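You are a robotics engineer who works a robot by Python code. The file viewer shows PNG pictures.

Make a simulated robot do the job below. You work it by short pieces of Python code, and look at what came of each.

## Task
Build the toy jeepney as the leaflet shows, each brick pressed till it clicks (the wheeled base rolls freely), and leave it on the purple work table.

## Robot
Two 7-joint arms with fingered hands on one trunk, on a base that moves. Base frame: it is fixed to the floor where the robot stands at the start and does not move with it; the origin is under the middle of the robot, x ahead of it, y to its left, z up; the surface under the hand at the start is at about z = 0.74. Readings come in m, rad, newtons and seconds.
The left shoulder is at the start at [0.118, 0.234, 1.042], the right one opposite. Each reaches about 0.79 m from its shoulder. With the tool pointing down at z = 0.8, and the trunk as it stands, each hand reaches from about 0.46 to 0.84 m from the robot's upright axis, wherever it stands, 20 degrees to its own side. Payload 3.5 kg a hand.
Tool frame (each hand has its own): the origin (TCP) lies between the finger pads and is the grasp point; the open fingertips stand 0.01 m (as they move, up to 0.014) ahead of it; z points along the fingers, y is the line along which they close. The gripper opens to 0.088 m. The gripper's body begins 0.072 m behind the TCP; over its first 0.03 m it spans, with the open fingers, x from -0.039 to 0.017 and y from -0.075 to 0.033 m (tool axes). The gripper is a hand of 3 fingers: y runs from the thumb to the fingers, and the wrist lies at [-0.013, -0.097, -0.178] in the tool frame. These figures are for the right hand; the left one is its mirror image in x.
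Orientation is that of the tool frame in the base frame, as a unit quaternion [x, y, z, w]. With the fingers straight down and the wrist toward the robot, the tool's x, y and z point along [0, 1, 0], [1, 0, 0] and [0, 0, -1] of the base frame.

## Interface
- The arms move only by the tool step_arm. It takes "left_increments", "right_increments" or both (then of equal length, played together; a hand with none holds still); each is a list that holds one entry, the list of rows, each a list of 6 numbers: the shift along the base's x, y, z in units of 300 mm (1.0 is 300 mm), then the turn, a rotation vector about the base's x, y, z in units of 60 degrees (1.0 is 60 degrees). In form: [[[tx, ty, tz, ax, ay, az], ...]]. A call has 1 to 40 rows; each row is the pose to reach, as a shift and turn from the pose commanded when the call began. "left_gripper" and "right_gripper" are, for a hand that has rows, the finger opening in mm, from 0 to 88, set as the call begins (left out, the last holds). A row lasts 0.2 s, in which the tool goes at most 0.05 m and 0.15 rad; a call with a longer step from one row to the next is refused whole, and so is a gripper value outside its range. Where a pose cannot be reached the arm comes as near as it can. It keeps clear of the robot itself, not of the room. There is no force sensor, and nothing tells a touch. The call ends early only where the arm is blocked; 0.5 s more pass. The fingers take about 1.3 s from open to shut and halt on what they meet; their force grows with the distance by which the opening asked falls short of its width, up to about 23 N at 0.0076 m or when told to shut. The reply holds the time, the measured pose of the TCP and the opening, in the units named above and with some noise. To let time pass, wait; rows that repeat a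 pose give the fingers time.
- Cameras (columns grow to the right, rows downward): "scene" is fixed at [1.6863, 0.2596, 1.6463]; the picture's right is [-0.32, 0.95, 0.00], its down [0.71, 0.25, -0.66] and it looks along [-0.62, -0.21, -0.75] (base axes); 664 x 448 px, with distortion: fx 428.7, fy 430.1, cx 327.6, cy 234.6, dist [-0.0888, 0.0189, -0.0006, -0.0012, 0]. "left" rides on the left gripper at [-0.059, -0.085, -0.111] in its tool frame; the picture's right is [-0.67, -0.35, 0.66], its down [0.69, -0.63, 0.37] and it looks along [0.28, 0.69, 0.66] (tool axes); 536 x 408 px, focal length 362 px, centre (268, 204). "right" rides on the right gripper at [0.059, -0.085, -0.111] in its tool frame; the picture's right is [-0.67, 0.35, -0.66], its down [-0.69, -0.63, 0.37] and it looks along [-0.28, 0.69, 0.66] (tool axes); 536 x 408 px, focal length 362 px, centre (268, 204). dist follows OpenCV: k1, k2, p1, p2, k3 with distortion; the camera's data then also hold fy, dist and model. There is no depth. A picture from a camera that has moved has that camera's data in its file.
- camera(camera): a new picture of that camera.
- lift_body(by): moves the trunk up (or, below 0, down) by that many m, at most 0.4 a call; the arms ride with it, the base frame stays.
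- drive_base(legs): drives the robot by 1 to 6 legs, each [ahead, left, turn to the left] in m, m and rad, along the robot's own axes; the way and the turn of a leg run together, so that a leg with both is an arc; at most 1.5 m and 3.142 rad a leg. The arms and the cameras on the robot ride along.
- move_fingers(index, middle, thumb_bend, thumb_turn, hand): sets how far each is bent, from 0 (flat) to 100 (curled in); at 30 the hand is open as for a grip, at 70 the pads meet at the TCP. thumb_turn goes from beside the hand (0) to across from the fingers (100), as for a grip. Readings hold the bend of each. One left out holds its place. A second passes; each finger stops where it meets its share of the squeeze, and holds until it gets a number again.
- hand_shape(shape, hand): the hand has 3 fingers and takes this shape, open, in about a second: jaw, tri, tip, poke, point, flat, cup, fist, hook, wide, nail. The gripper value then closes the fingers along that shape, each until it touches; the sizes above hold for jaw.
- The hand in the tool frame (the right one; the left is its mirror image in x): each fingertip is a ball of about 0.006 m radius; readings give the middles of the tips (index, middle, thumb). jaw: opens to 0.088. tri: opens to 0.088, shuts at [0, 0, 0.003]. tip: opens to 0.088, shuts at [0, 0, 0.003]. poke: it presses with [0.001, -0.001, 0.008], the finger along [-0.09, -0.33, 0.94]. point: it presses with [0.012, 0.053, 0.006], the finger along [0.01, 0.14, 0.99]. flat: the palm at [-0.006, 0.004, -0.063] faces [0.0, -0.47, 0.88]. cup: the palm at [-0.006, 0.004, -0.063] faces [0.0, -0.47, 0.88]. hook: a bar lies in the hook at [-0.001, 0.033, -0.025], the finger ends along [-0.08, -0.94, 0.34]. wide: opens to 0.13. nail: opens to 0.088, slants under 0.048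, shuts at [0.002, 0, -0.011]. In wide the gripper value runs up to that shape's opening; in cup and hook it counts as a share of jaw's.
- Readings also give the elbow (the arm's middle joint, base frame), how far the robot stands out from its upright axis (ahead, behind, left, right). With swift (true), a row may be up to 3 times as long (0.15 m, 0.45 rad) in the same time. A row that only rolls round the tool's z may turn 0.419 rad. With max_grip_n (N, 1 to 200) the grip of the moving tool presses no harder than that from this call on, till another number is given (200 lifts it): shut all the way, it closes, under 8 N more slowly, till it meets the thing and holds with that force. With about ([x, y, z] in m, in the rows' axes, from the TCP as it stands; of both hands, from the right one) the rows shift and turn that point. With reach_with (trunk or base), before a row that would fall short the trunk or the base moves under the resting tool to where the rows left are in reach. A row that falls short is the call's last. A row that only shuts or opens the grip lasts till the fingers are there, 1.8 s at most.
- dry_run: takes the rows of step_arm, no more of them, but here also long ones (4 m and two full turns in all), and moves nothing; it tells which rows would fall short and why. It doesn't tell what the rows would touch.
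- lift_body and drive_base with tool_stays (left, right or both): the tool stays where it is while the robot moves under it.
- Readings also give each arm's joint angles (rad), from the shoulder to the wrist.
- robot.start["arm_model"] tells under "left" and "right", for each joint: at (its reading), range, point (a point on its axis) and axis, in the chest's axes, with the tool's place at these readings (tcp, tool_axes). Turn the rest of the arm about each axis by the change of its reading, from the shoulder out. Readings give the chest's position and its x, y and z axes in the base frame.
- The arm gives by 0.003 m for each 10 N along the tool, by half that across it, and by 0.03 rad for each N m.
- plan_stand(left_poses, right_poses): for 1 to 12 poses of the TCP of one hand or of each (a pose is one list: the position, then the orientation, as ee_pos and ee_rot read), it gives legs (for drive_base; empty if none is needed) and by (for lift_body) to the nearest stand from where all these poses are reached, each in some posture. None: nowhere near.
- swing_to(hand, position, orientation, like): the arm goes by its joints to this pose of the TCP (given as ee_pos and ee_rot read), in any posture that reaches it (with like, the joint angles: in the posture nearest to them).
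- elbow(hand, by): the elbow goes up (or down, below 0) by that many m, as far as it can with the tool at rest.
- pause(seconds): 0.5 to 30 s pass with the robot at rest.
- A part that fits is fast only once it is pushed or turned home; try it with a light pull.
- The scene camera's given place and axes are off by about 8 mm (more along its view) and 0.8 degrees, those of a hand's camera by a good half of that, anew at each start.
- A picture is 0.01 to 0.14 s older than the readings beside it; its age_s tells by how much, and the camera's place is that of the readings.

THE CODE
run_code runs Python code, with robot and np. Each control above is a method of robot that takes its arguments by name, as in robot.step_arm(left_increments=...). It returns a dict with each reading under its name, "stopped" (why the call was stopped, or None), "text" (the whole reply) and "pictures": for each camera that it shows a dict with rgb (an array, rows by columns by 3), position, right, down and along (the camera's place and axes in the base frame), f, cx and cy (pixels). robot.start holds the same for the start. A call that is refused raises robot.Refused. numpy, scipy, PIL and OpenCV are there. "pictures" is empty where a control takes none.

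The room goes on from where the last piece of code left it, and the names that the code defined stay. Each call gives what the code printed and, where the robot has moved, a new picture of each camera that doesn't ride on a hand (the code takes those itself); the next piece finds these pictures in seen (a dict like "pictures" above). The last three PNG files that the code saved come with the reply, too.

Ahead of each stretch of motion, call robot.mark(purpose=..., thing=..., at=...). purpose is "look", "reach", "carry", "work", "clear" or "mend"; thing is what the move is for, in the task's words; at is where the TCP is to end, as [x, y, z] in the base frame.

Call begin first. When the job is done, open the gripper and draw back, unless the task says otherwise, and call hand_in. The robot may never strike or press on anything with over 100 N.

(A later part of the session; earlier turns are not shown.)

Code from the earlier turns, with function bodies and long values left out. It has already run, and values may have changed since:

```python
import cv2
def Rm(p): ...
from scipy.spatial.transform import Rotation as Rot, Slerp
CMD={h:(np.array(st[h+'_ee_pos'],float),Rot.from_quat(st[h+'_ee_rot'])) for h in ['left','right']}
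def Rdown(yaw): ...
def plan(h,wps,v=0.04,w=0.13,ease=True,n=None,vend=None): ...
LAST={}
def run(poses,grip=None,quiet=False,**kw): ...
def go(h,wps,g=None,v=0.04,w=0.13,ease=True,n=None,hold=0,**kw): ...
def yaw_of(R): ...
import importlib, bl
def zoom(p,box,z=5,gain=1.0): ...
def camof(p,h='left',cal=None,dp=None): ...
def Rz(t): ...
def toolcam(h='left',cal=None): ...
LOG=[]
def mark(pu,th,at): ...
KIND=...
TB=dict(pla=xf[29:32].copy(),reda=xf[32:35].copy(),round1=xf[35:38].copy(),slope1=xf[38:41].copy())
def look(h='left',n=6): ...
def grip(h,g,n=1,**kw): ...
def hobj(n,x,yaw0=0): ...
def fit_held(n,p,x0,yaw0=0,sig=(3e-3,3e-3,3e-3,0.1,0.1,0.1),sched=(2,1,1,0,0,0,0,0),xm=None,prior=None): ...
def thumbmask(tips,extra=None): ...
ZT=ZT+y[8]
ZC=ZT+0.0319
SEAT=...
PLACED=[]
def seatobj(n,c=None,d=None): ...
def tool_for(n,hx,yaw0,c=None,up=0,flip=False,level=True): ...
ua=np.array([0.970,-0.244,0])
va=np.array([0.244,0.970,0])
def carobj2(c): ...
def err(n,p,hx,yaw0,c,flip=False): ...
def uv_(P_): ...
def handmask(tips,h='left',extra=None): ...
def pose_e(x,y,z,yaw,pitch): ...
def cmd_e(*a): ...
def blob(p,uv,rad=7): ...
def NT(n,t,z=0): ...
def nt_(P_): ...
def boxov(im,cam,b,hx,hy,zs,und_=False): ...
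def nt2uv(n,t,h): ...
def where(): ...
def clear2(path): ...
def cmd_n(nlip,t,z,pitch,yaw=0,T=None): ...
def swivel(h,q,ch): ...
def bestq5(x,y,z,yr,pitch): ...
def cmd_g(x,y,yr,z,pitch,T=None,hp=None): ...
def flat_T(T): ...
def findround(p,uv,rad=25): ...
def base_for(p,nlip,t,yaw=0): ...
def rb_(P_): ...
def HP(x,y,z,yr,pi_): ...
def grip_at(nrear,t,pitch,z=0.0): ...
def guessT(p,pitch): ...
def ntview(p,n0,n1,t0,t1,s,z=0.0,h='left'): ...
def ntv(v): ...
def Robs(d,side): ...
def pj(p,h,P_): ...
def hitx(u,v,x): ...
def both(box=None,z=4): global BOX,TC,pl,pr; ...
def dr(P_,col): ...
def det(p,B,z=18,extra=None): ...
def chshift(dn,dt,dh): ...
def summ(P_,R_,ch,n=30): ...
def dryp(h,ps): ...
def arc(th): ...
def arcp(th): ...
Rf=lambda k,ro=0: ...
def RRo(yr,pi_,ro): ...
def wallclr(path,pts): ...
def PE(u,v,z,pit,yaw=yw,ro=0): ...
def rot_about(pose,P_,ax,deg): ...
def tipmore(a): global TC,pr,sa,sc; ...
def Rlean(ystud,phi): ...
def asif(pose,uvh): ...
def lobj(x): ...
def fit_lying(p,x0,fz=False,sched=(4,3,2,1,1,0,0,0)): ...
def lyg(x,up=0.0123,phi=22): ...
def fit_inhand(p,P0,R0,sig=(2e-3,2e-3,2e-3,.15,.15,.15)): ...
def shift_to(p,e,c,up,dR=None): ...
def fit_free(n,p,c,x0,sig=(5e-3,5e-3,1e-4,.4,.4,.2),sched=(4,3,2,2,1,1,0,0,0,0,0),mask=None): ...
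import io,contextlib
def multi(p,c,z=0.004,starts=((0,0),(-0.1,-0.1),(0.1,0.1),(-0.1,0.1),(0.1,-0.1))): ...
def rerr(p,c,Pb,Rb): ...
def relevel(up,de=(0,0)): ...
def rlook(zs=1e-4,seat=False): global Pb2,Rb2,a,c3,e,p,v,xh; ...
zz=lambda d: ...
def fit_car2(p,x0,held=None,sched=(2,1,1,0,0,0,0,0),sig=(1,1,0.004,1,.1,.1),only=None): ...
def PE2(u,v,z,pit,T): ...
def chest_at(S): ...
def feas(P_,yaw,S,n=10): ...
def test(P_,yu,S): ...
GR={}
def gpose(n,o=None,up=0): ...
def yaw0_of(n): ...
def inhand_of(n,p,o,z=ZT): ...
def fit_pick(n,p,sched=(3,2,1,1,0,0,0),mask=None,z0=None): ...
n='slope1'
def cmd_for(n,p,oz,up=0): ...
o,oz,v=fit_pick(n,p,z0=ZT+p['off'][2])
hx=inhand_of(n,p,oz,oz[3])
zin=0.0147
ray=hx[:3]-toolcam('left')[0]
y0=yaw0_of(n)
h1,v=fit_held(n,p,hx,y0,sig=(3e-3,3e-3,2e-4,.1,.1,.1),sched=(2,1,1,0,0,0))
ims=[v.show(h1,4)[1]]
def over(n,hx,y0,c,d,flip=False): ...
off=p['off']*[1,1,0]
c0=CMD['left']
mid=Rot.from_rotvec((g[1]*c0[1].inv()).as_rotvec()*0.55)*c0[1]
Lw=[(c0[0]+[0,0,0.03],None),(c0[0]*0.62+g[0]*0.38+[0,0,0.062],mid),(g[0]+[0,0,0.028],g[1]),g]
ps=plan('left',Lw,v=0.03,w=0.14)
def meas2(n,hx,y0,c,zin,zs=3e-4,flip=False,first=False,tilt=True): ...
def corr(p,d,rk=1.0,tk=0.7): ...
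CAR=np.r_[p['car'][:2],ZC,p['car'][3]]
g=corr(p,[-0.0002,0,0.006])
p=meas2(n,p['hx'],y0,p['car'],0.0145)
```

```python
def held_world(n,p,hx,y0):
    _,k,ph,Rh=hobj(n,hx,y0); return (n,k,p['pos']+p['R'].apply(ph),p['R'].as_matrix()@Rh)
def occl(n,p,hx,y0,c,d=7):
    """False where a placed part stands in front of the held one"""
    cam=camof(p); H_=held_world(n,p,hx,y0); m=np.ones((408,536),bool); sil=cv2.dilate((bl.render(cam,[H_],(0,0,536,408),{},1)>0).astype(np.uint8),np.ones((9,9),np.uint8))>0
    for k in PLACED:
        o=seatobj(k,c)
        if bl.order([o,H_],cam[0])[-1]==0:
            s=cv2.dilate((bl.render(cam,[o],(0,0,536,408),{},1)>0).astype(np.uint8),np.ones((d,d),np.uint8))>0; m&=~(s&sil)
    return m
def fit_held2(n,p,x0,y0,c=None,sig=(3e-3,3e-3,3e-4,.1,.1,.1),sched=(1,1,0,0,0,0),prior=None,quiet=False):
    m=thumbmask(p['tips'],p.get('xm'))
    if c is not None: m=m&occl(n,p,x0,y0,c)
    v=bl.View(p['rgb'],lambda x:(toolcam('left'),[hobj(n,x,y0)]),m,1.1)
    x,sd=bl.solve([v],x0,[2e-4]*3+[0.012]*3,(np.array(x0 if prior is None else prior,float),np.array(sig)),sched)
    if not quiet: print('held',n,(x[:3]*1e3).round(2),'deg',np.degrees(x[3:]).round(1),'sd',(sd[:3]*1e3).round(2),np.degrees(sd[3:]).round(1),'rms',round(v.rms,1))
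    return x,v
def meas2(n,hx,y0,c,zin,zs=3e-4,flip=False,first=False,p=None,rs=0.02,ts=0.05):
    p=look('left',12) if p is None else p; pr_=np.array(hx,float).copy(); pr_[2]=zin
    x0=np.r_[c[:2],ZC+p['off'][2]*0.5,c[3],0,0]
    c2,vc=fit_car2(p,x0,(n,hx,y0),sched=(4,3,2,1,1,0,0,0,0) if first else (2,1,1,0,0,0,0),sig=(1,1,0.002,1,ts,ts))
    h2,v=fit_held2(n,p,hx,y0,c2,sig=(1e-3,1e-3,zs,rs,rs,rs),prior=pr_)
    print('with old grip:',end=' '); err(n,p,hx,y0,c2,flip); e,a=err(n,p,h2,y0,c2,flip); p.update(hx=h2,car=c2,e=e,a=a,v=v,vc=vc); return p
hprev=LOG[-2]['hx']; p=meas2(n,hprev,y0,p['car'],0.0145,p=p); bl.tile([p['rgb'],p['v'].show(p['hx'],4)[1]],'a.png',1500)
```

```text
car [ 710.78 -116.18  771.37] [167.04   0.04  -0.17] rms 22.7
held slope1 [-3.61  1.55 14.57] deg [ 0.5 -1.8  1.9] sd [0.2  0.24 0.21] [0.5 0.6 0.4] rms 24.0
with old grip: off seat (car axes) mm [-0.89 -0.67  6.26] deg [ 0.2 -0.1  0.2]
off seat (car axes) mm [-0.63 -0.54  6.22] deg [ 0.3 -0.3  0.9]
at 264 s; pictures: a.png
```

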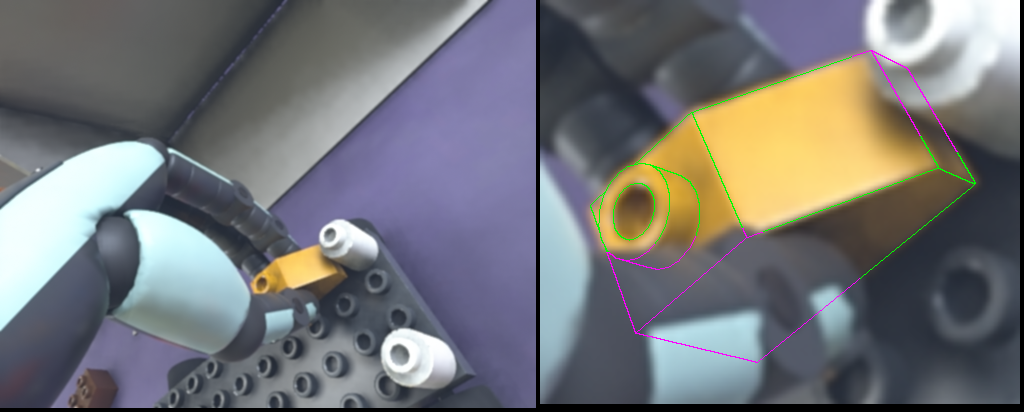

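```python
p['e']=np.array([-0.00078,-0.0006,0.00625]); p['a']=np.radians([0.2,-0.1,0.4]); hseat=hprev.copy()
ps=[corr(p,[-0.0001,0,z]) for z in (0.0056,0.003,0.0003,-0.002,-0.0035)]
mark('work','yellow slope',ps[-1][0]); r=run({'left':ps}); Z0=ps[-1][0][2]+0.0035
p=meas2(n,hseat,y0,p['car'],0.0145,zs=1e-3,rs=0.05)
def seat2(n,p,c,hx,y0):
    cam=camof(p); m=thumbmask(p['tips'],p.get('xm'))&occl(n,p,hx,y0,c); e,a=p['e'],p['a']
    v=bl.View(p['rgb'],lambda d:(cam,[seatobj(n,c,d)]),m,1.1); d,sd=bl.solve([v],[0,0,max(0,e[2]),0,0,0],[2e-4]*3+[0.01]*3,(np.zeros(6),np.array([2e-4,2e-4,0.01,0.05,0.05,0.02])),(1,1,0,0,0,0))
    print('seat fit',(d[:3]*1e3).round(2),np.degrees(d[3:]).round(1),'rms',round(v.rms,1)); return d,v
d,v=seat2(n,p,p['car'],p['hx'],y0); bl.tile([p['rgb'],v.show(d,4)[1]],'a.png',1500)
```

```text
left at [ 0.6607 -0.1282  0.7844] err mm [1.7 2.2 1.7] deg [ 0.02 -0.27 -0.26] w 0.0106 rows 5 t 265.9
true [ 0.6606 -0.1279  0.7842] yaw -100.93 off mm [1.6  2.52 1.53] deg [ 0.02 -0.24 -0.16]
car [ 709.52 -115.09  770.14] [166.97  -0.44  -0.76] rms 32.2
held slope1 [-3.11  1.84 14.44] deg [-1.8 -1.8  1.6] sd [0.29 0.44 0.43] [0.7 0.9 0.7] rms 50.4
with old grip: off seat (car axes) mm [-0.39  1.2  -0.96] deg [ 0.4  1.  -0.5]
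off seat (car axes) mm [-0.65  1.59 -0.85] deg [2.9 0.7 0.4]
seat fit [0.09 0.13 0.7 ] [2.1 1.4 1.4] rms 50.8
at 266 s; pictures: scene, a.png
```

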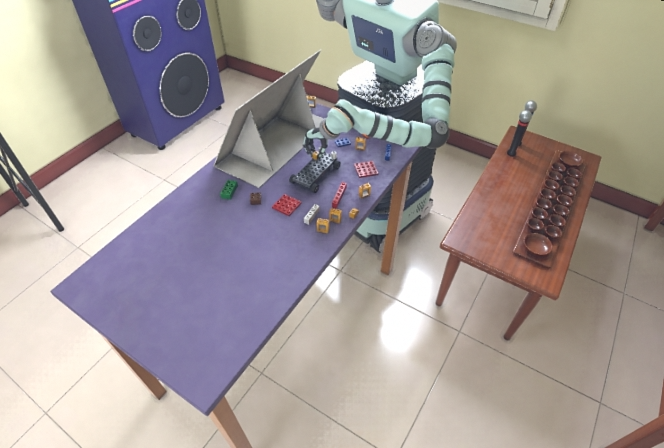

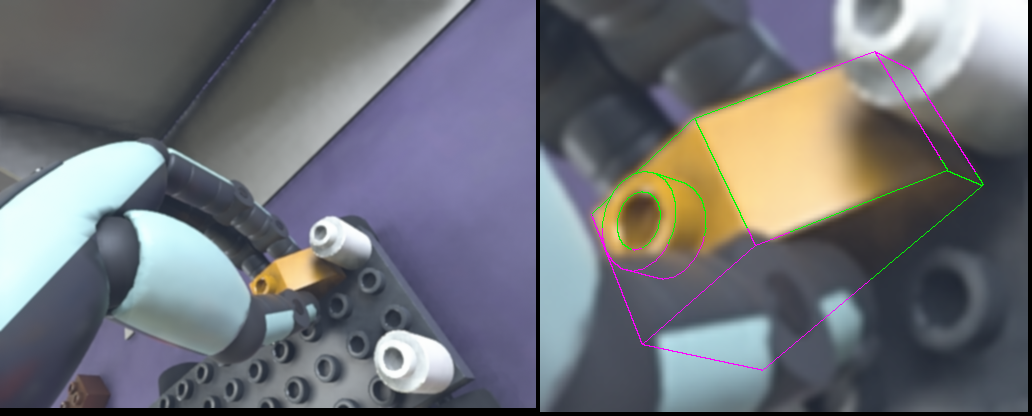

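```python
for z0 in (0.7715,0.7730):
    x0=np.r_[0.7105,-0.1155,z0,CAR[3],0,0]; c2,vc=fit_car2(p,x0,(n,hseat,y0),sched=(3,2,1,1,0,0,0,0,0,0),sig=(1,1,0.003,1,.05,.05)); e,a=err(n,p,hseat,y0,c2)
bl.tile([*vc.show(c2,2)],'a.png',1600)
```

```text
car [ 709.14 -114.73  770.62] [166.89   0.1   -0.01] rms 22.4
off seat (car axes) mm [-0.87  1.53 -1.05] deg [-0.1  0.2 -0.4]
car [ 709.15 -114.73  770.62] [166.9    0.12  -0.01] rms 22.4
off seat (car axes) mm [-0.85  1.53 -1.06] deg [-0.1  0.3 -0.4]
at 266 s; pictures: a.png
```

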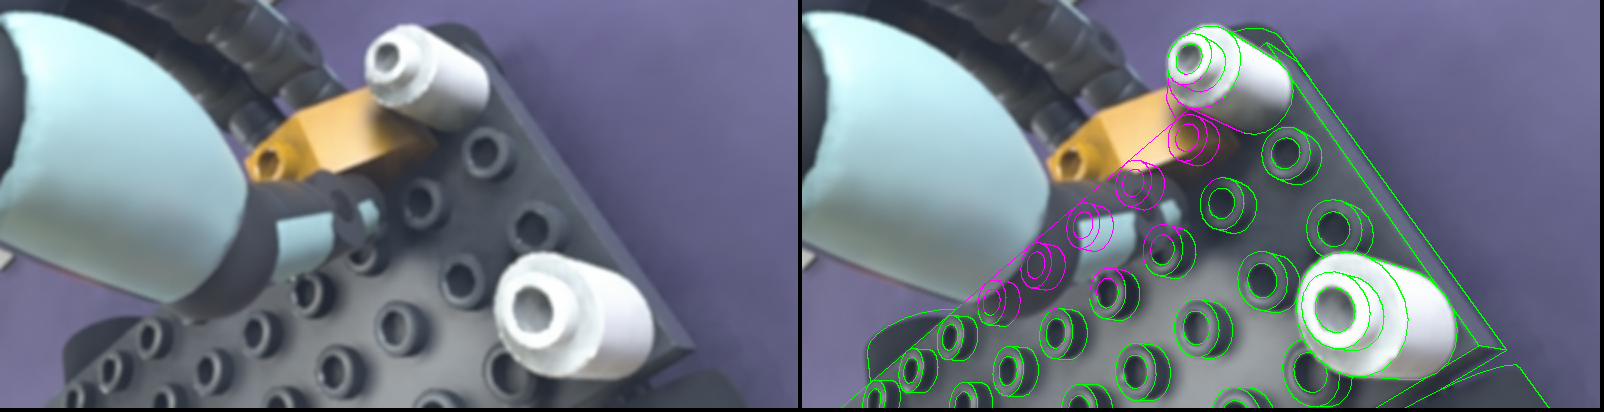

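```python
c0=CMD['left']; zz=lambda d:(c0[0]+[0,0,d],c0[1]); CAR=np.r_[c2[:2],ZC,c2[3]]
mark('work','yellow slope',zz(0.0065)[0]); r=run({'left':[zz(-0.0018),zz(-0.003),zz(-0.003),zz(0.002),zz(0.0065)]})
def pulled(n,hx,y0,c,lift=0.004,flip=False):
    p=look('left',12); X=SEAT[n][0]; best=None
    for k in (1,0):
        pit=-k*lift/(abs(X)+0.0624)*np.sign(X+1e-9)
        x0=np.r_[c[:2],ZC+abs(pit)*0.0624+p['off'][2]*0.5,c[3],0,pit]
        c2,vc=fit_car2(p,x0,(n,hx,y0),sched=(3,2,1,1,0,0,0,0,0),sig=(1,1,0.004,1,.08,.08))
        if best is None or vc.rms<best[1].rms: best=(c2,vc)
    c2,vc=best; e,a=err(n,p,hx,y0,c2,flip); p.update(hx=hx,car=c2,e=e,a=a,vc=vc); print('seat point above its resting height, mm',round((seatobj(n,c2)[2][2]-ZC-SEAT[n][2]-p['off'][2]*0.5)*1e3,1)); return p
p=pulled(n,hseat,y0,CAR); bl.tile([p['rgb'],p['vc'].show(p['car'],2)[1]],'a.png',1600)
```

```text
left at [ 0.6602 -0.1266  0.7882] err mm [ 1.2  3.8 -1. ] deg [ 0.02 -0.27 -0.26] w 0.0099 rows 5 t 267.7
true [ 0.6615 -0.1284  0.7872] yaw -100.81 off mm [ 2.54  1.98 -2.  ] deg [ 0.16 -0.   -0.04]
car [ 709.68 -114.57  772.38] [167.64   1.28  -0.55] rms 22.5
car [ 709.66 -114.56  772.41] [167.63   1.24  -0.55] rms 22.5
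off seat (car axes) mm [-1.02  1.48 -0.8 ] deg [-1.4  0.5 -1.1]
seat point above its resting height, mm 2.9
at 268 s; pictures: scene, a.png
```

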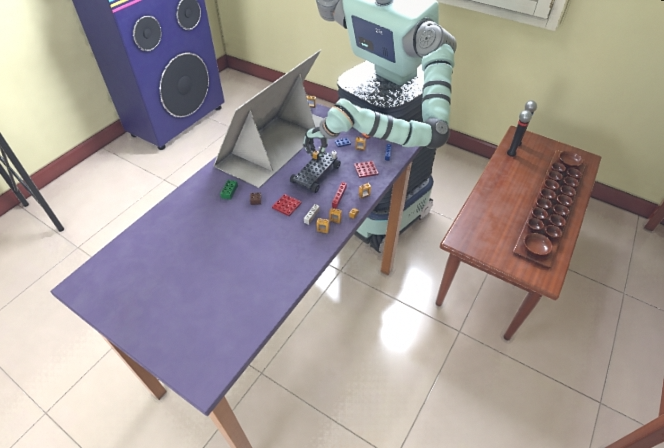

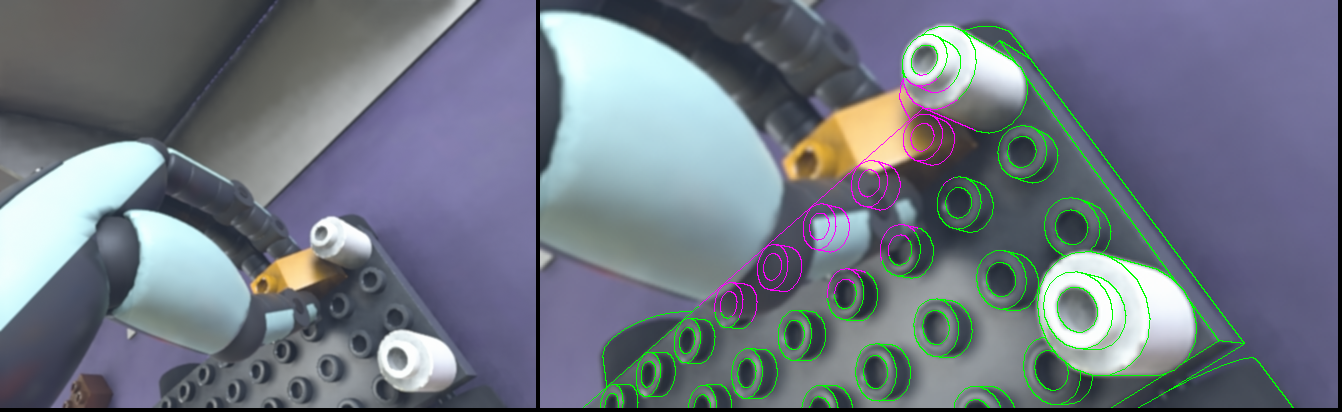

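```python
c0=CMD['left']; mark('work','yellow slope',c0[0]-[0,0,0.0038]); r=go('left',[(c0[0]-[0,0,0.0038],None)],n=1,quiet=True)
c0=CMD['left']; up=c0[0]+[0,0,0.035]+va*0.012+ua*0.008; mark('clear','yellow slope',up)
r=run({'left':[c0,(c0[0]+[0,0,0.012],c0[1]),(c0[0]*0.2+up*0.8,c0[1]),(up,c0[1])]},{'left':32},quiet=True)
p=look('left',12); c2,vc=fit_car2(p,np.r_[CAR[:2],ZC-0.001,np.radians(167.3),0,0],('slope1',[0,0,-0.5,0,0,0],0),sched=(3,2,1,1,0,0,0,0),sig=(1,1,0.003,1,.02,.02))
def seated(n,p,c,lat=2e-4,d0=None):
    cam=camof(p); oth=[k for k in PLACED if k!=n]
    v=bl.View(p['rgb'],lambda d:(cam,[carobj2(c)]+[seatobj(k,c) for k in oth]+[seatobj(n,c,d)]),handmask(p['tips'],'left',p.get('xm')),1.1,only=[n])
    d,sd=bl.solve([v],np.zeros(6) if d0 is None else d0,[2e-4]*3+[0.01,0.01,0 if KIND[n]=='round' else 0.01],(np.zeros(6),np.array([lat,lat,0.01,0.05,0.05,0.03])),(1,0,0,0,0,0))
    print('seated',n,(d[:3]*1e3).round(2),np.degrees(d[3:]).round(1),'sd',(sd[:3]*1e3).round(2),'rms',round(v.rms,1)); return d,v
d,v=seated(n,p,c2); d2,v2=seated(n,p,c2,5e-3); seated('round1',p,c2); seated('round2',p,c2)
bl.tile([p['rgb'],*v.show(np.zeros(6),6)],'a.png',1700)
```

```text
true [ 0.6721 -0.1182  0.8189] yaw -100.81 off mm [ 2.44  2.49 -1.54] deg [ 0.    0.01 -0.05]
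car [ 709.97 -115.09  771.35] [167.13  -0.26  -0.37] rms 27.7
seated slope1 [0.02 0.09 0.6 ] [0.6 0.  0.8] sd [0.16 0.18 0.34] rms 44.3
seated slope1 [-0.93  1.63 -1.21] [1.7 0.6 0.7] sd [0.38 0.42 0.67] rms 44.7
seated round1 [-0.07  0.19  0.36] [1.  0.5 0. ] sd [0.07 0.09 0.28] rms 29.8
seated round2 [-0.03  0.05  0.55] [1.2 0.1 0. ] sd [0.09 0.18 0.36] rms 36.7
at 271 s; pictures: scene, a.png
```

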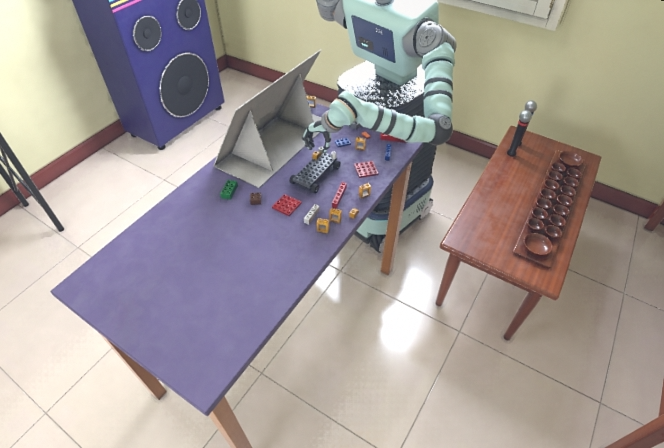

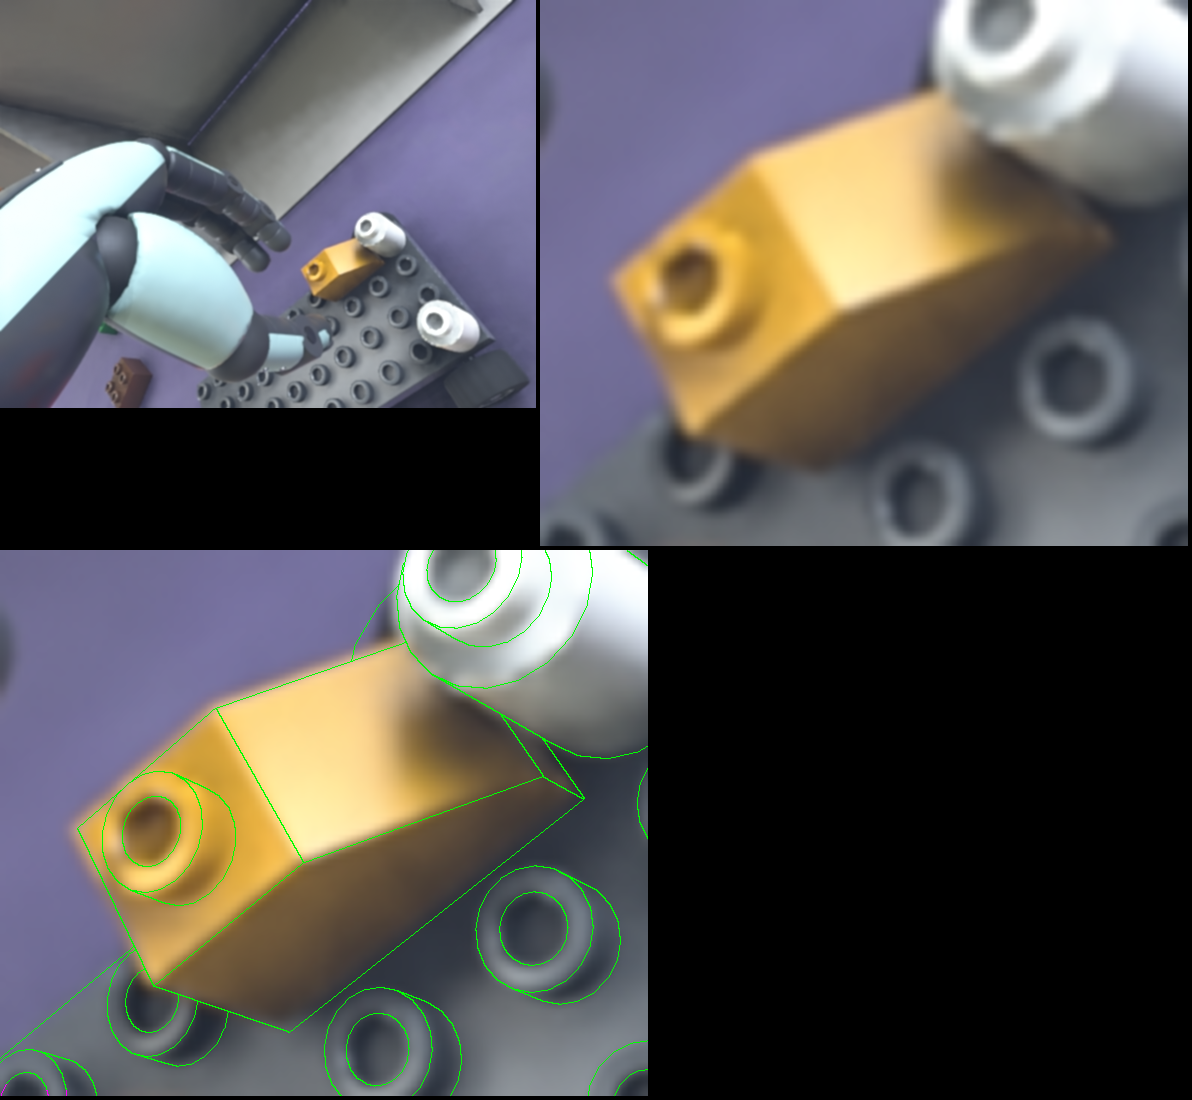

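```python
PLACED.append('slope1'); CAR=np.r_[c2[:2],ZC,c2[3]]; OFF=np.array([0.002,0.0028,0])
ZB=dict(slope=0.0018)
def to_hover(n,thing,g,via=None,up=0.05,v=0.042):
    gp=gpose(n,up=up); gp=(gp[0]-OFF,gp[1]); c0=CMD['left']
    ps=plan('left',(via or [])+[gp],v=v,w=0.14); t=dryp('left',ps); print(len(ps),t)
    if 'every' not in t: raise SystemExit
    mark('reach',thing,gpose(n)[0]); r=run({'left':ps},{'left':g},quiet=True); print(r['left_joint angles'],r['stopped'])
    p=look('left',10); o,oz,v_=fit_pick(n,p,z0=ZT+p['off'][2]); return p,o,oz,v_
def debias(p,oz,b):
    cam=camof(p)[0]; P_=np.array([oz[0],oz[1],oz[3]]); d=P_-cam; P_=P_+d*b/d[2]; return np.array([P_[0],P_[1],oz[2],P_[2]])
n='slope2'; p,o,oz,v=to_hover(n,'yellow slope',32)
bl.tile([p['rgb'],v.show(oz,4)[1]],'a.png',1600)
```

```text
7 every row is in reach
[1.127, 0.962, -0.311, 0.894, 2.224, -1.939, -0.688] None
true [0.8378 0.0485 0.8041] yaw -101.92 off mm [ 2.46  1.22 -0.29] deg [-0.07 -0.02  0.01]
slope2 moved mm [2.5 0. ] yaw 168.1 rms 12.4 | free z -0.67 +- 0.4 rms 12.2
at 273 s; pictures: scene, a.png
```

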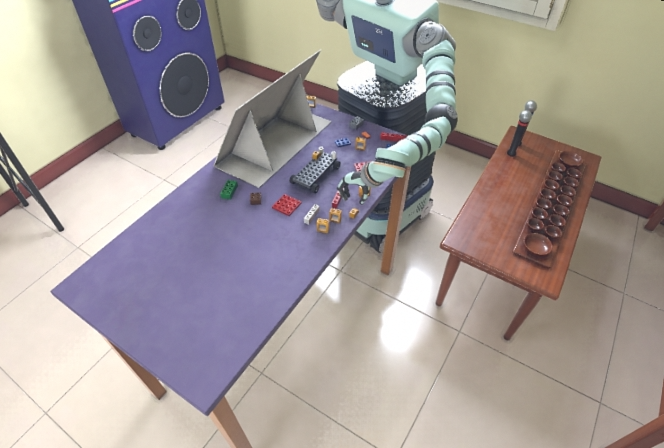

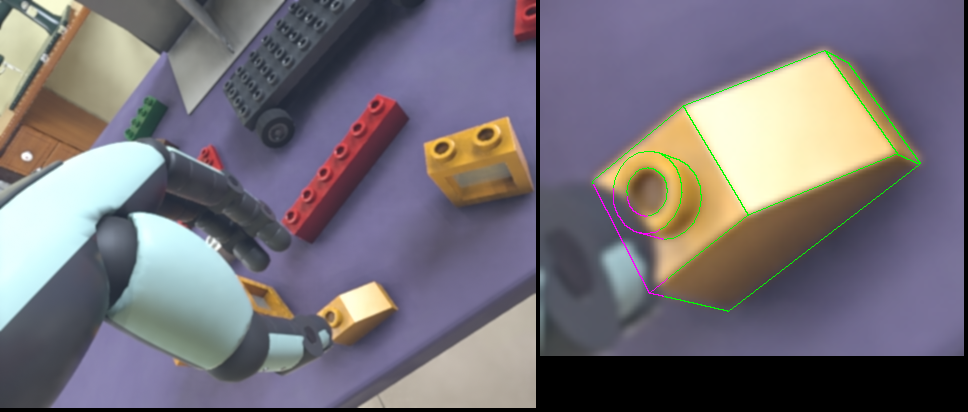

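```python
fit_pick('reda',p); fit_pick('w2',p)
def descend(n,p,oz,other=()):
    g=cmd_for(n,p,oz); TB[n]=oz[:3].copy(); r=go('left',[(g[0]+[0,0,0.022],g[1]),g],v=0.025,quiet=True)
    if r['stopped']: raise SystemExit
    p=look('left',10); o,oz,v=fit_pick(n,p,z0=ZT+p['off'][2]); hx=inhand_of(n,p,oz,oz[3]); print('in hand',(hx[:3]*1e3).round(2),np.degrees(hx[3:]).round(1),'reading z',round((p['pos'][2]-ZT)*1e3,1),'cmd z',round((CMD['left'][0][2]-ZT)*1e3,1))
    for k in other: fit_pick(k,p,z0=ZT+p['off'][2])
    return p,hx,oz,v
def atdepth(hx,z):
    hx=np.array(hx); ray=hx[:3]-toolcam('left')[0]; hx[:3]+=ray*(z-hx[2])/ray[2]; return hx
def carry(n,thing,h1,y0,d,clear,flip=False,lift=0.03,v=0.036):
    """lift, cross at height 'clear' (part's underside) and come down to offset d from the seat"""
    c0=CMD['left']; g=over(n,h1,y0,CAR,d,flip); g=(g[0]-OFF,g[1]); zc=max(clear+h1[2],g[0][2]+0.012); rv=(g[1]*c0[1].inv()).as_rotvec()
    if 'RV' in LAST: rv=LAST.pop('RV')
    Rk=lambda k: Rot.from_rotvec(rv*k)*c0[1]; xy=lambda k,z: np.r_[(c0[0]*(1-k)+g[0]*k)[:2],z]
    Lw=[(c0[0]+[0,0,lift],None),(xy(0.3,max(zc,c0[0][2]+lift+0.01)),Rk(0.35)),(xy(0.62,zc+0.002),Rk(0.68)),(xy(0.93,zc-0.002),Rk(0.97)),(xy(1,(zc+g[0][2])/2),g[1]),g]
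    ps=plan('left',Lw,v=v,w=0.145); t=dryp('left',ps); print(len(ps),t)
    if 'every' not in t: raise SystemExit
    mark('carry',thing,g[0]); r=run({'left':ps},quiet=True); print(r['left_grip_width'],r['left_joint angles'],r['stopped']); return r
p,hx,oz,v=descend(n,p,oz,('reda',)); zin=hx[2]-0.002; hx=atdepth(hx,zin); y0=yaw0_of(n)
r=grip('left',0,max_grip_n=18); p=look('left',8); h1,v=fit_held2(n,p,hx+[-0.0005,0.002,0,0,0,0],y0,sig=(3e-3,3e-3,1e-4,.1,.1,.1),sched=(2,2,1,1,0,0,0))
if v.rms<25:
    carry(n,'yellow slope',h1,y0,[-0.006,0,0.009],ZC+0.036)
    p=meas2(n,h1,y0,CAR,zin,zs=1e-4,first=True); bl.tile([p['rgb'],v.show(h1,4)[1],p['v'].show(p['hx'],4)[1],p['vc'].show(p['car'],2)[1]],'a.png',1600)
```

```text
reda moved mm [1.1 0.3] yaw 0.1 rms 9.8 | free z -0.08 +- 0.23 rms 9.8
w2 moved mm [ 3.  -0.2] yaw 135.2 rms 16.2 | free z 0.16 +- 0.3 rms 16.2
true [0.8391 0.0502 0.7524] yaw -102.03 off mm [ 1.53  1.52 -1.62] deg [-0.18  0.04 -0.17]
slope2 moved mm [-0.6 -1.2] yaw 168.0 rms 12.1 | free z -0.84 +- 0.32 rms 11.9
in hand [-2.25  0.82 13.64] [ 0.2  0.  -0.1] reading z 12.8 cmd z 14.4
reda moved mm [-0.3 -2.1] yaw 0.1 rms 11.8 | free z -0.61 +- 0.14 rms 11.1
w 0.0105 tips [[-4.5, 10.6, 2.7], [9.7, 10.0, 3.1], [0.0, -11.8, 2.3]] t 276.2
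true [0.8391 0.05   0.7527] yaw -102.04 off mm [ 1.54  1.37 -1.33] deg [-0.15 -0.02 -0.18]
held slope2 [-2.63 -0.77 11.65] deg [ 0.4  1.3 -3.1] sd [0.1 0.1 0.1] [0.3 0.4 0.3] rms 12.5
9 every row is in reach
0.0102 [0.929, 0.881, -0.403, 1.672, 2.018, -1.681, -0.192] None
true [ 0.6758 -0.086   0.7919] yaw -105.80 off mm [ 0.83  0.61 -0.24] deg [ 0.02 -0.01  0.16]
car [ 710.07 -115.36  771.47] [167.31   0.05  -0.12] rms 22.9
held slope2 [-2.32 -0.76 11.64] deg [ 0.2  1.  -3.6] sd [0.1 0.1 0.1] [0.3 0.4 0.3] rms 16.0
with old grip: off seat (car axes) mm [-5.23  2.04  8.73] deg [-0.1  0.1 -0. ]
off seat (car axes) mm [-5.54  2.07  8.73] deg [ 0.1 -0.1  0.5]
at 278 s; pictures: scene, a.png
```

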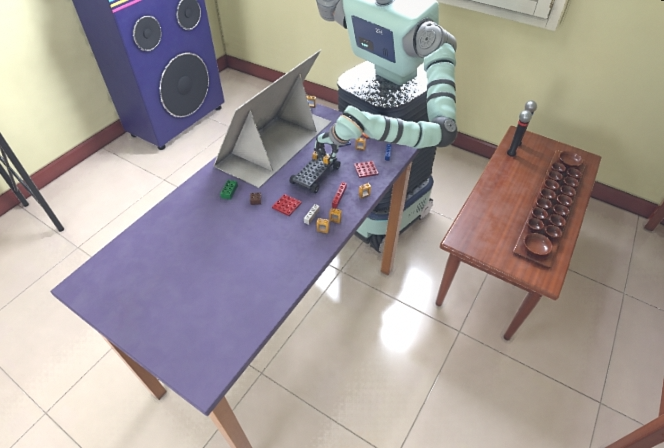

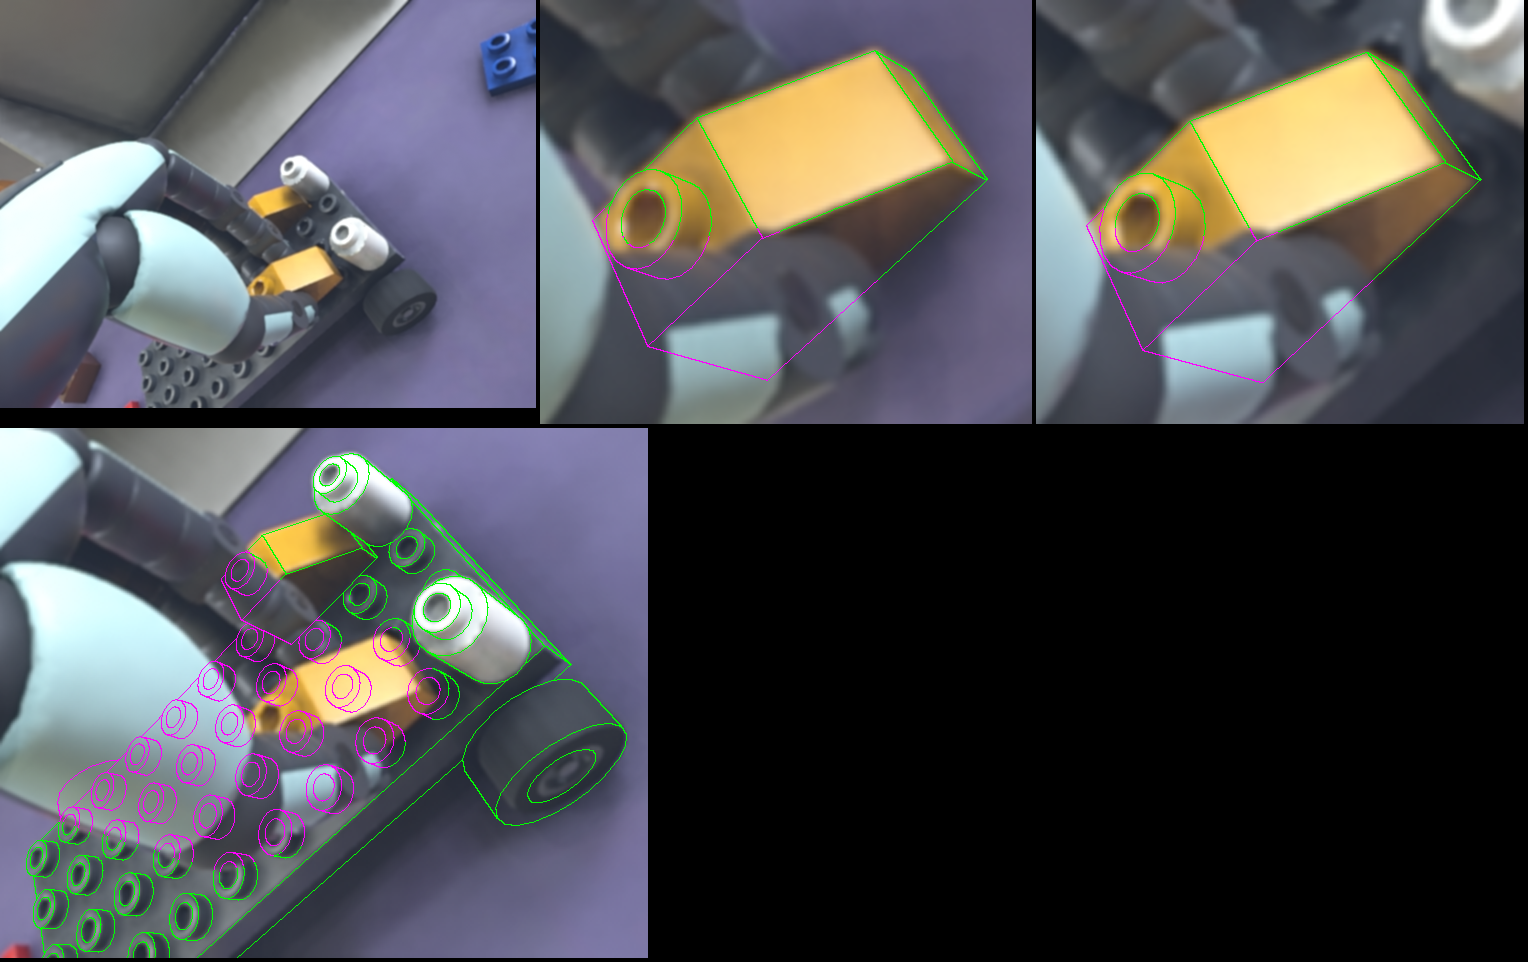

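```python
SZ=0.0006
def setdepth(n,p,y0,z,flip=False,h=None):
    p['hx']=atdepth(p['hx'] if h is None else h,z); p['e'],p['a']=err(n,p,p['hx'],y0,p['car'],flip); return p['hx']
def press(n,thing,p,y0,over_=0.0065,d=(0,0),flip=False,top=0.0062):
    global CAR
    CAR=np.r_[p['car'][:2],ZC,p['car'][3]]; zs=[top]
    if np.hypot(p['e'][0]-d[0],p['e'][1]-d[1])>0.002: zs=[top+0.0006,top]
    zs+=[0.0035,0.0008,-0.002]+([-over_*0.7] if over_>0.005 else [])+[-over_]
    ps=[corr(p,[d[0],d[1],SZ+z]) for z in zs]; mark('work',thing,ps[-1][0]); r=run({'left':ps},quiet=True); LAST['seatcmd']=corr(p,[d[0],d[1],SZ]); print(r['stopped'],r['left_grip_width'])
    q=look('left',12); x0=np.r_[CAR[:2],ZC,CAR[3],0,0]
    c2,vc=fit_car2(q,x0,(n,p['hx'],y0),sched=(3,2,1,1,0,0,0,0,0,0),sig=(1,1,0.003,1,.05,.05)); print('with old grip:',end=' '); e,a=err(n,q,p['hx'],y0,c2,flip)
    ray=Rz(c2[3]).T@q['R'].apply(p['hx'][:3]-toolcam('left')[0]); k=-(e[:2]@ray[:2])/(ray[:2]@ray[:2]); print('  if centred: height',round((e[2]+k*ray[2])*1e3,2),'side',round(np.linalg.norm(e[:2]+k*ray[:2])*1e3,2),'depth',round((p['hx'][2]-k*ray[2])*1e3,2))
    q.update(hx=p['hx'],car=c2,e=e,a=a,vc=vc); CAR=np.r_[c2[:2],ZC,c2[3]]; return q
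def diffim(p,q,n,y0,z=4):
    x0,y0_,x1,y1=bl.roi_of(toolcam('left'),[hobj(n,p['hx'],y0)],12); ims=[]
    for w in (p,q):
        im=zoom(w,(x0,y0_,x1,y1),z).copy(); lab=bl.render(toolcam('left'),[hobj(n,p['hx'],y0)],(x0,y0_,x1,y1),{},z); e=np.zeros(lab.shape,bool); e[1:]|=(lab[1:]>0)!=(lab[:-1]>0); e[:,1:]|=(lab[:,1:]>0)!=(lab[:,:-1]>0); im[e]=(0,255,0); ims.append(im)
    return ims
hs_=setdepth(n,p,y0,0.0125); q=press(n,'yellow slope',p,y0,d=(-0.0001,0)); bl.tile([q['rgb']]+diffim(p,q,n,y0),'a.png',1600)
```

```text
off seat (car axes) mm [-5.88  2.62  7.87] deg [ 0.1 -0.1  0.5]
None 0.0108
true [ 0.6709 -0.0822  0.7834] yaw -106.28 off mm [1.03 0.64 5.01] deg [-0.23  0.09  0.18]
car [ 710.06 -115.31  771.15] [167.18  -0.03  -0.22] rms 20.0
with old grip: off seat (car axes) mm [-0.27  0.13 -0.44] deg [0.4 0.  0.2]
  if centred: height -0.11 side 0.16 depth 12.17
at 280 s; pictures: scene, a.png
```

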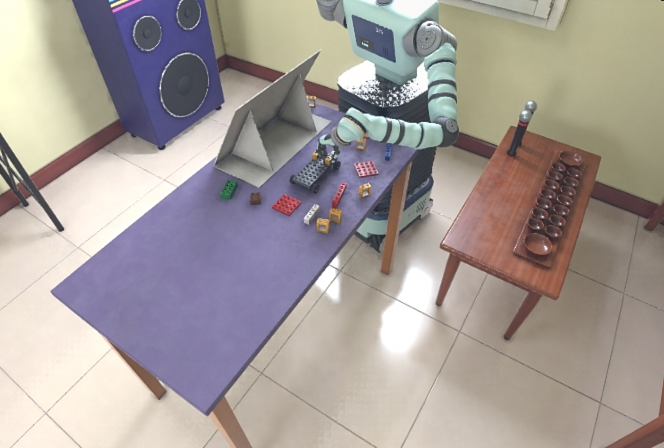

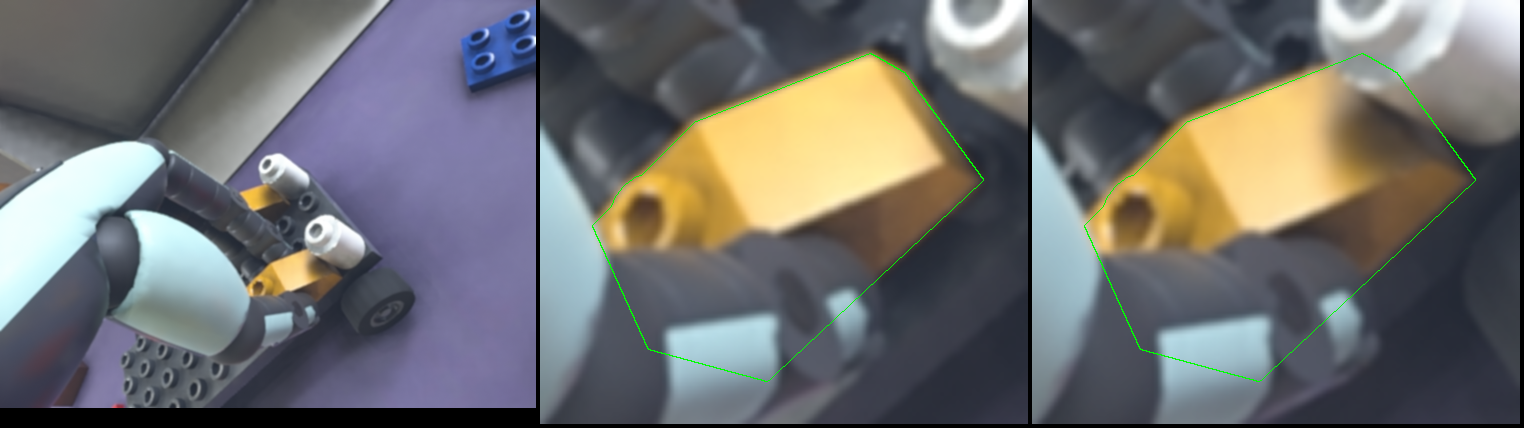

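```python
def pull(n,thing,q,y0,lift=0.0035,flip=False):
    global CAR
    c0=CMD['left']; dz=q['off'][2]-(q['car'][2]-ZC); LAST['rest']=(c0[0]+[0,0,dz],c0[1]); t=c0[0]+[0,0,dz+lift]
    mark('work',thing,t); r=run({'left':[(c0[0]*0.4+t*0.6,c0[1]),(t,c0[1])]},quiet=True)
    w=look('left',12); best=None; X=SEAT[n][0]; Y=SEAT[n][1]
    for k in (1,0):
        x0=np.r_[CAR[:2],ZC+k*lift*0.6+w['off'][2]*0.7,CAR[3],0,-k*np.sign(X)*0.012]
        with contextlib.redirect_stdout(io.StringIO()): c2,vc=fit_car2(w,x0,(n,q['hx'],y0),sched=(3,2,1,1,0,0,0,0,0),sig=(1,1,0.004,1,.08,.08))
        if best is None or vc.rms<best[1].rms: best=(c2,vc)
    c2,vc=best; print('car',(c2[:3]*1e3).round(1),np.degrees(c2[3:]).round(2),round(vc.rms,1)); e,a=err(n,w,q['hx'],y0,c2,flip); w.update(hx=q['hx'],car=c2,e=e,a=a,vc=vc)
    print('gap opened by mm',round((e[2]-q['e'][2])*1e3,2),'of',lift*1e3,'| hand rose',round((w['pos'][2]-q['pos'][2])*1e3,1)); return w
w=pull(n,'yellow slope',q,y0); bl.tile([w['rgb']]+diffim(q,w,n,y0),'a.png',1600)
```

```text
true [ 0.6717 -0.0813  0.7854] yaw -106.16 off mm [ 1.86  1.52 -1.87] deg [0.09 0.17 0.29]
car [ 709.5 -115.2  771.7] [165.64  -0.81  -0.27] 21.4
off seat (car axes) mm [-0.71  0.22  0.68] deg [ 0.9 -0.1  1.8]
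gap opened by mm 1.12 of 3.5 | hand rose 2.0
at 281 s; pictures: scene, a.png
```

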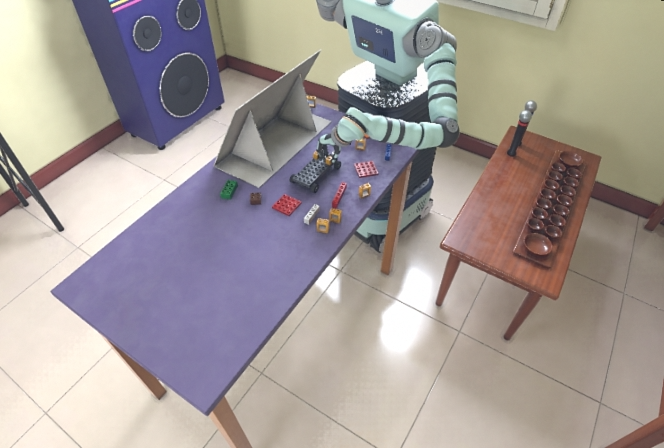

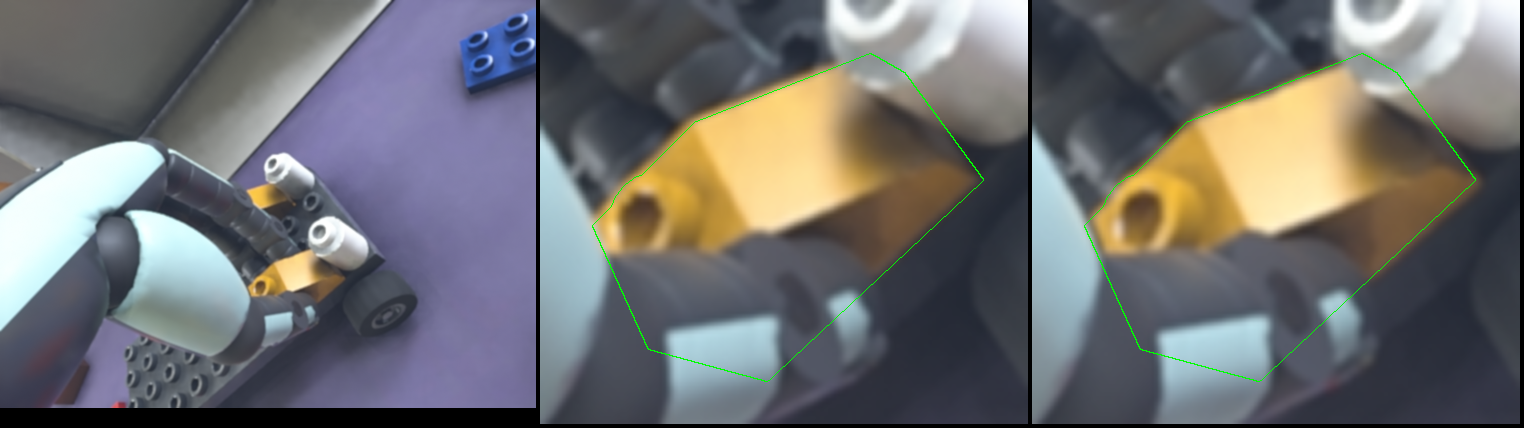

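```python
def release(n,thing,g,lower=True):
    if lower: mark('work',thing,LAST['rest'][0]); go('left',[LAST['rest']],n=1,quiet=True)
    if n not in PLACED: PLACED.append(n)
def leave_to(n,thing,g,up0,clear,g2=None,yaw_to=None,up=0.05,v=0.042,via=None):
    """open, rise from the seat and go over the next part n"""
    gp=gpose(n,up=up); gp=(gp[0]-OFF,gp[1]); c0=CMD['left']; ya=yaw_of(c0[1]); yb=yaw_of(gp[1]) if yaw_to is None else yaw_to
    if yaw_to is None:
        yb=(yb+220)%360-220
    ya=(ya+220)%360-220; zc=max(clear,c0[0][2]+up0+0.008); xy=lambda k,z: np.r_[(c0[0]*(1-k)+gp[0]*k)[:2],z]; Rk=lambda k: Rdown(ya+(yb-ya)*k)
    Lw=[(c0[0]+[0,0,up0],None)]+(via or [(xy(0.3,zc),Rk(0.3)),(xy(0.75,max(zc,gp[0][2])),Rk(0.75))])+[gp]
    ps=[c0]+plan('left',Lw,v=v,w=0.145); t=dryp('left',ps); print(len(ps),t)
    if 'every' not in t: raise SystemExit
    if g2 is None or abs(g2-g)<3:
        mark('reach',thing,gpose(n)[0]); r=run({'left':ps},{'left':g},quiet=True)
    else:
        k=next(i for i,q in enumerate(ps) if q[0][2]>=c0[0][2]+up0*0.9)+1
        mark('clear',LAST.get('thing','brick'),ps[k-1][0]); run({'left':ps[:k]},{'left':g},quiet=True); mark('reach',thing,gpose(n)[0]); r=run({'left':ps[k:]},{'left':g2},quiet=True)
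    LAST['thing']=thing; print(r['left_joint angles'],r['stopped'],r['left_grip_width'],r['clock'])
    p=look('left',10); o,oz,v_=fit_pick(n,p,z0=ZT+p['off'][2]); return p,o,oz,v_
release(n,'yellow slope',28); LAST['thing']='yellow slope'
n='grey'; GR[n]=(0,-0.0022,0.0165,180); print(yaw0_of(n),gpose(n)[1].apply([1,0,0]),Rz(TB[n][2])[:,1])
p,o,oz,v=leave_to(n,'grey brick',28,0.028,0.835,g2=68)
bl.tile([p['rgb'],v.show(oz,3)[1]],'a.png',1600)
```

```text
90.0 [-0.2959 -0.9552  0.    ] [0.2959 0.9552 0.    ]
14 every row is in reach
[1.169, 0.672, -0.894, 2.171, 2.621, -2.189, -0.48] None 0.0676 287.4
true [ 0.4031 -0.0721  0.8058] yaw 162.81 off mm [ 1.11  0.95 -0.32] deg [ 0.24 -0.04  0.02]
grey moved mm [0.4 1. ] yaw -17.4 rms 10.6 | free z 0.05 +- 0.34 rms 10.6
at 287 s; pictures: scene, a.png
```

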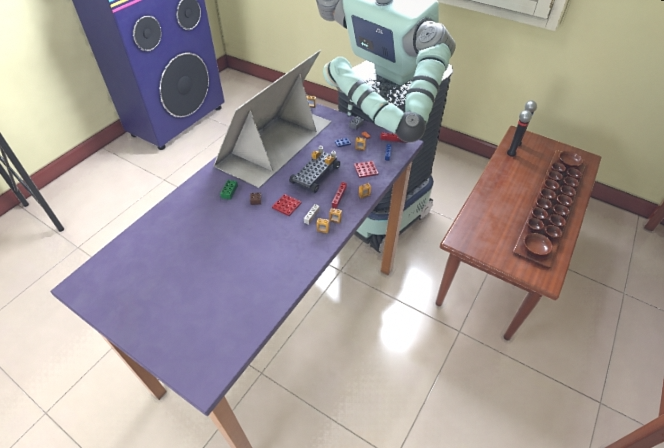

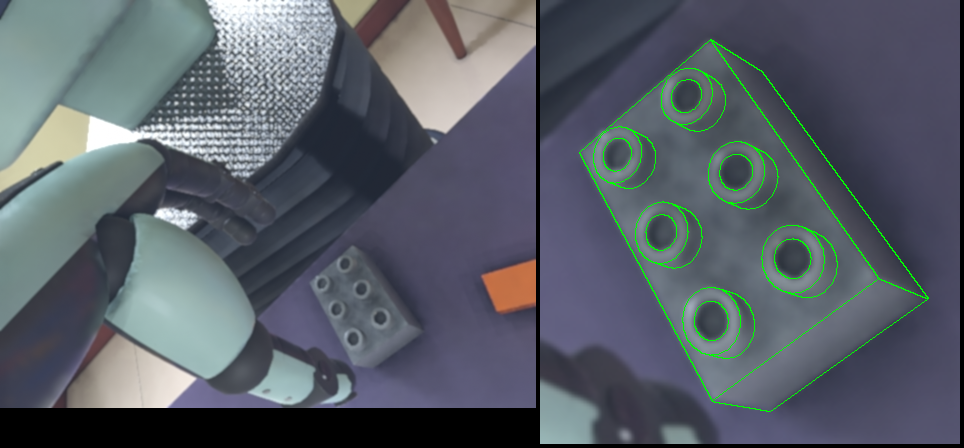

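```python
GR[n]=(0,0.0022,0.0165,180); y0=yaw0_of(n)
p,hx,oz,v=descend(n,p,oz,('tile',)); ims=[p['rgb'],v.show(oz,3)[1]]; zin=hx[2]-0.0008; hx=atdepth(hx,zin)
r=grip('left',0,max_grip_n=20); p=look('left',10); h1,v=fit_held2(n,p,hx,y0,sig=(3e-3,3e-3,3e-3,.1,.1,.1),sched=(3,2,1,1,0,0,0,0))
bl.tile(ims+[p['rgb'],v.show(h1,3)[1]],'a.png',1200)
```

```text
true [ 0.4052 -0.065   0.7536] yaw 162.84 off mm [ 0.37  0.96 -2.87] deg [ 0.44 -0.02  0.28]
grey moved mm [-0.6  0.5] yaw -19.0 rms 21.6 | free z -1.92 +- 0.56 rms 21.6
in hand [ 1.08 -0.45 15.91] [0.1 0.3 1.6] reading z 14.0 cmd z 16.9
tile moved mm [-0.3  0.7] yaw 52.0 rms 14.7 | free z 0.33 +- 0.14 rms 6.1
w 0.0418 tips [[-4.7, 25.9, 3.2], [9.3, 26.7, 2.5], [-0.1, -29.3, 2.6]] t 290.1
true [ 0.4053 -0.065   0.7538] yaw 162.84 off mm [ 0.44  0.91 -2.72] deg [ 0.42 -0.06  0.28]
held grey [ 5.72  2.7  18.61] deg [-2.8  9.2  1.5] sd [0.28 0.41 0.45] [0.7 0.5 0.4] rms 23.4
at 290 s; pictures: scene, a.png
```

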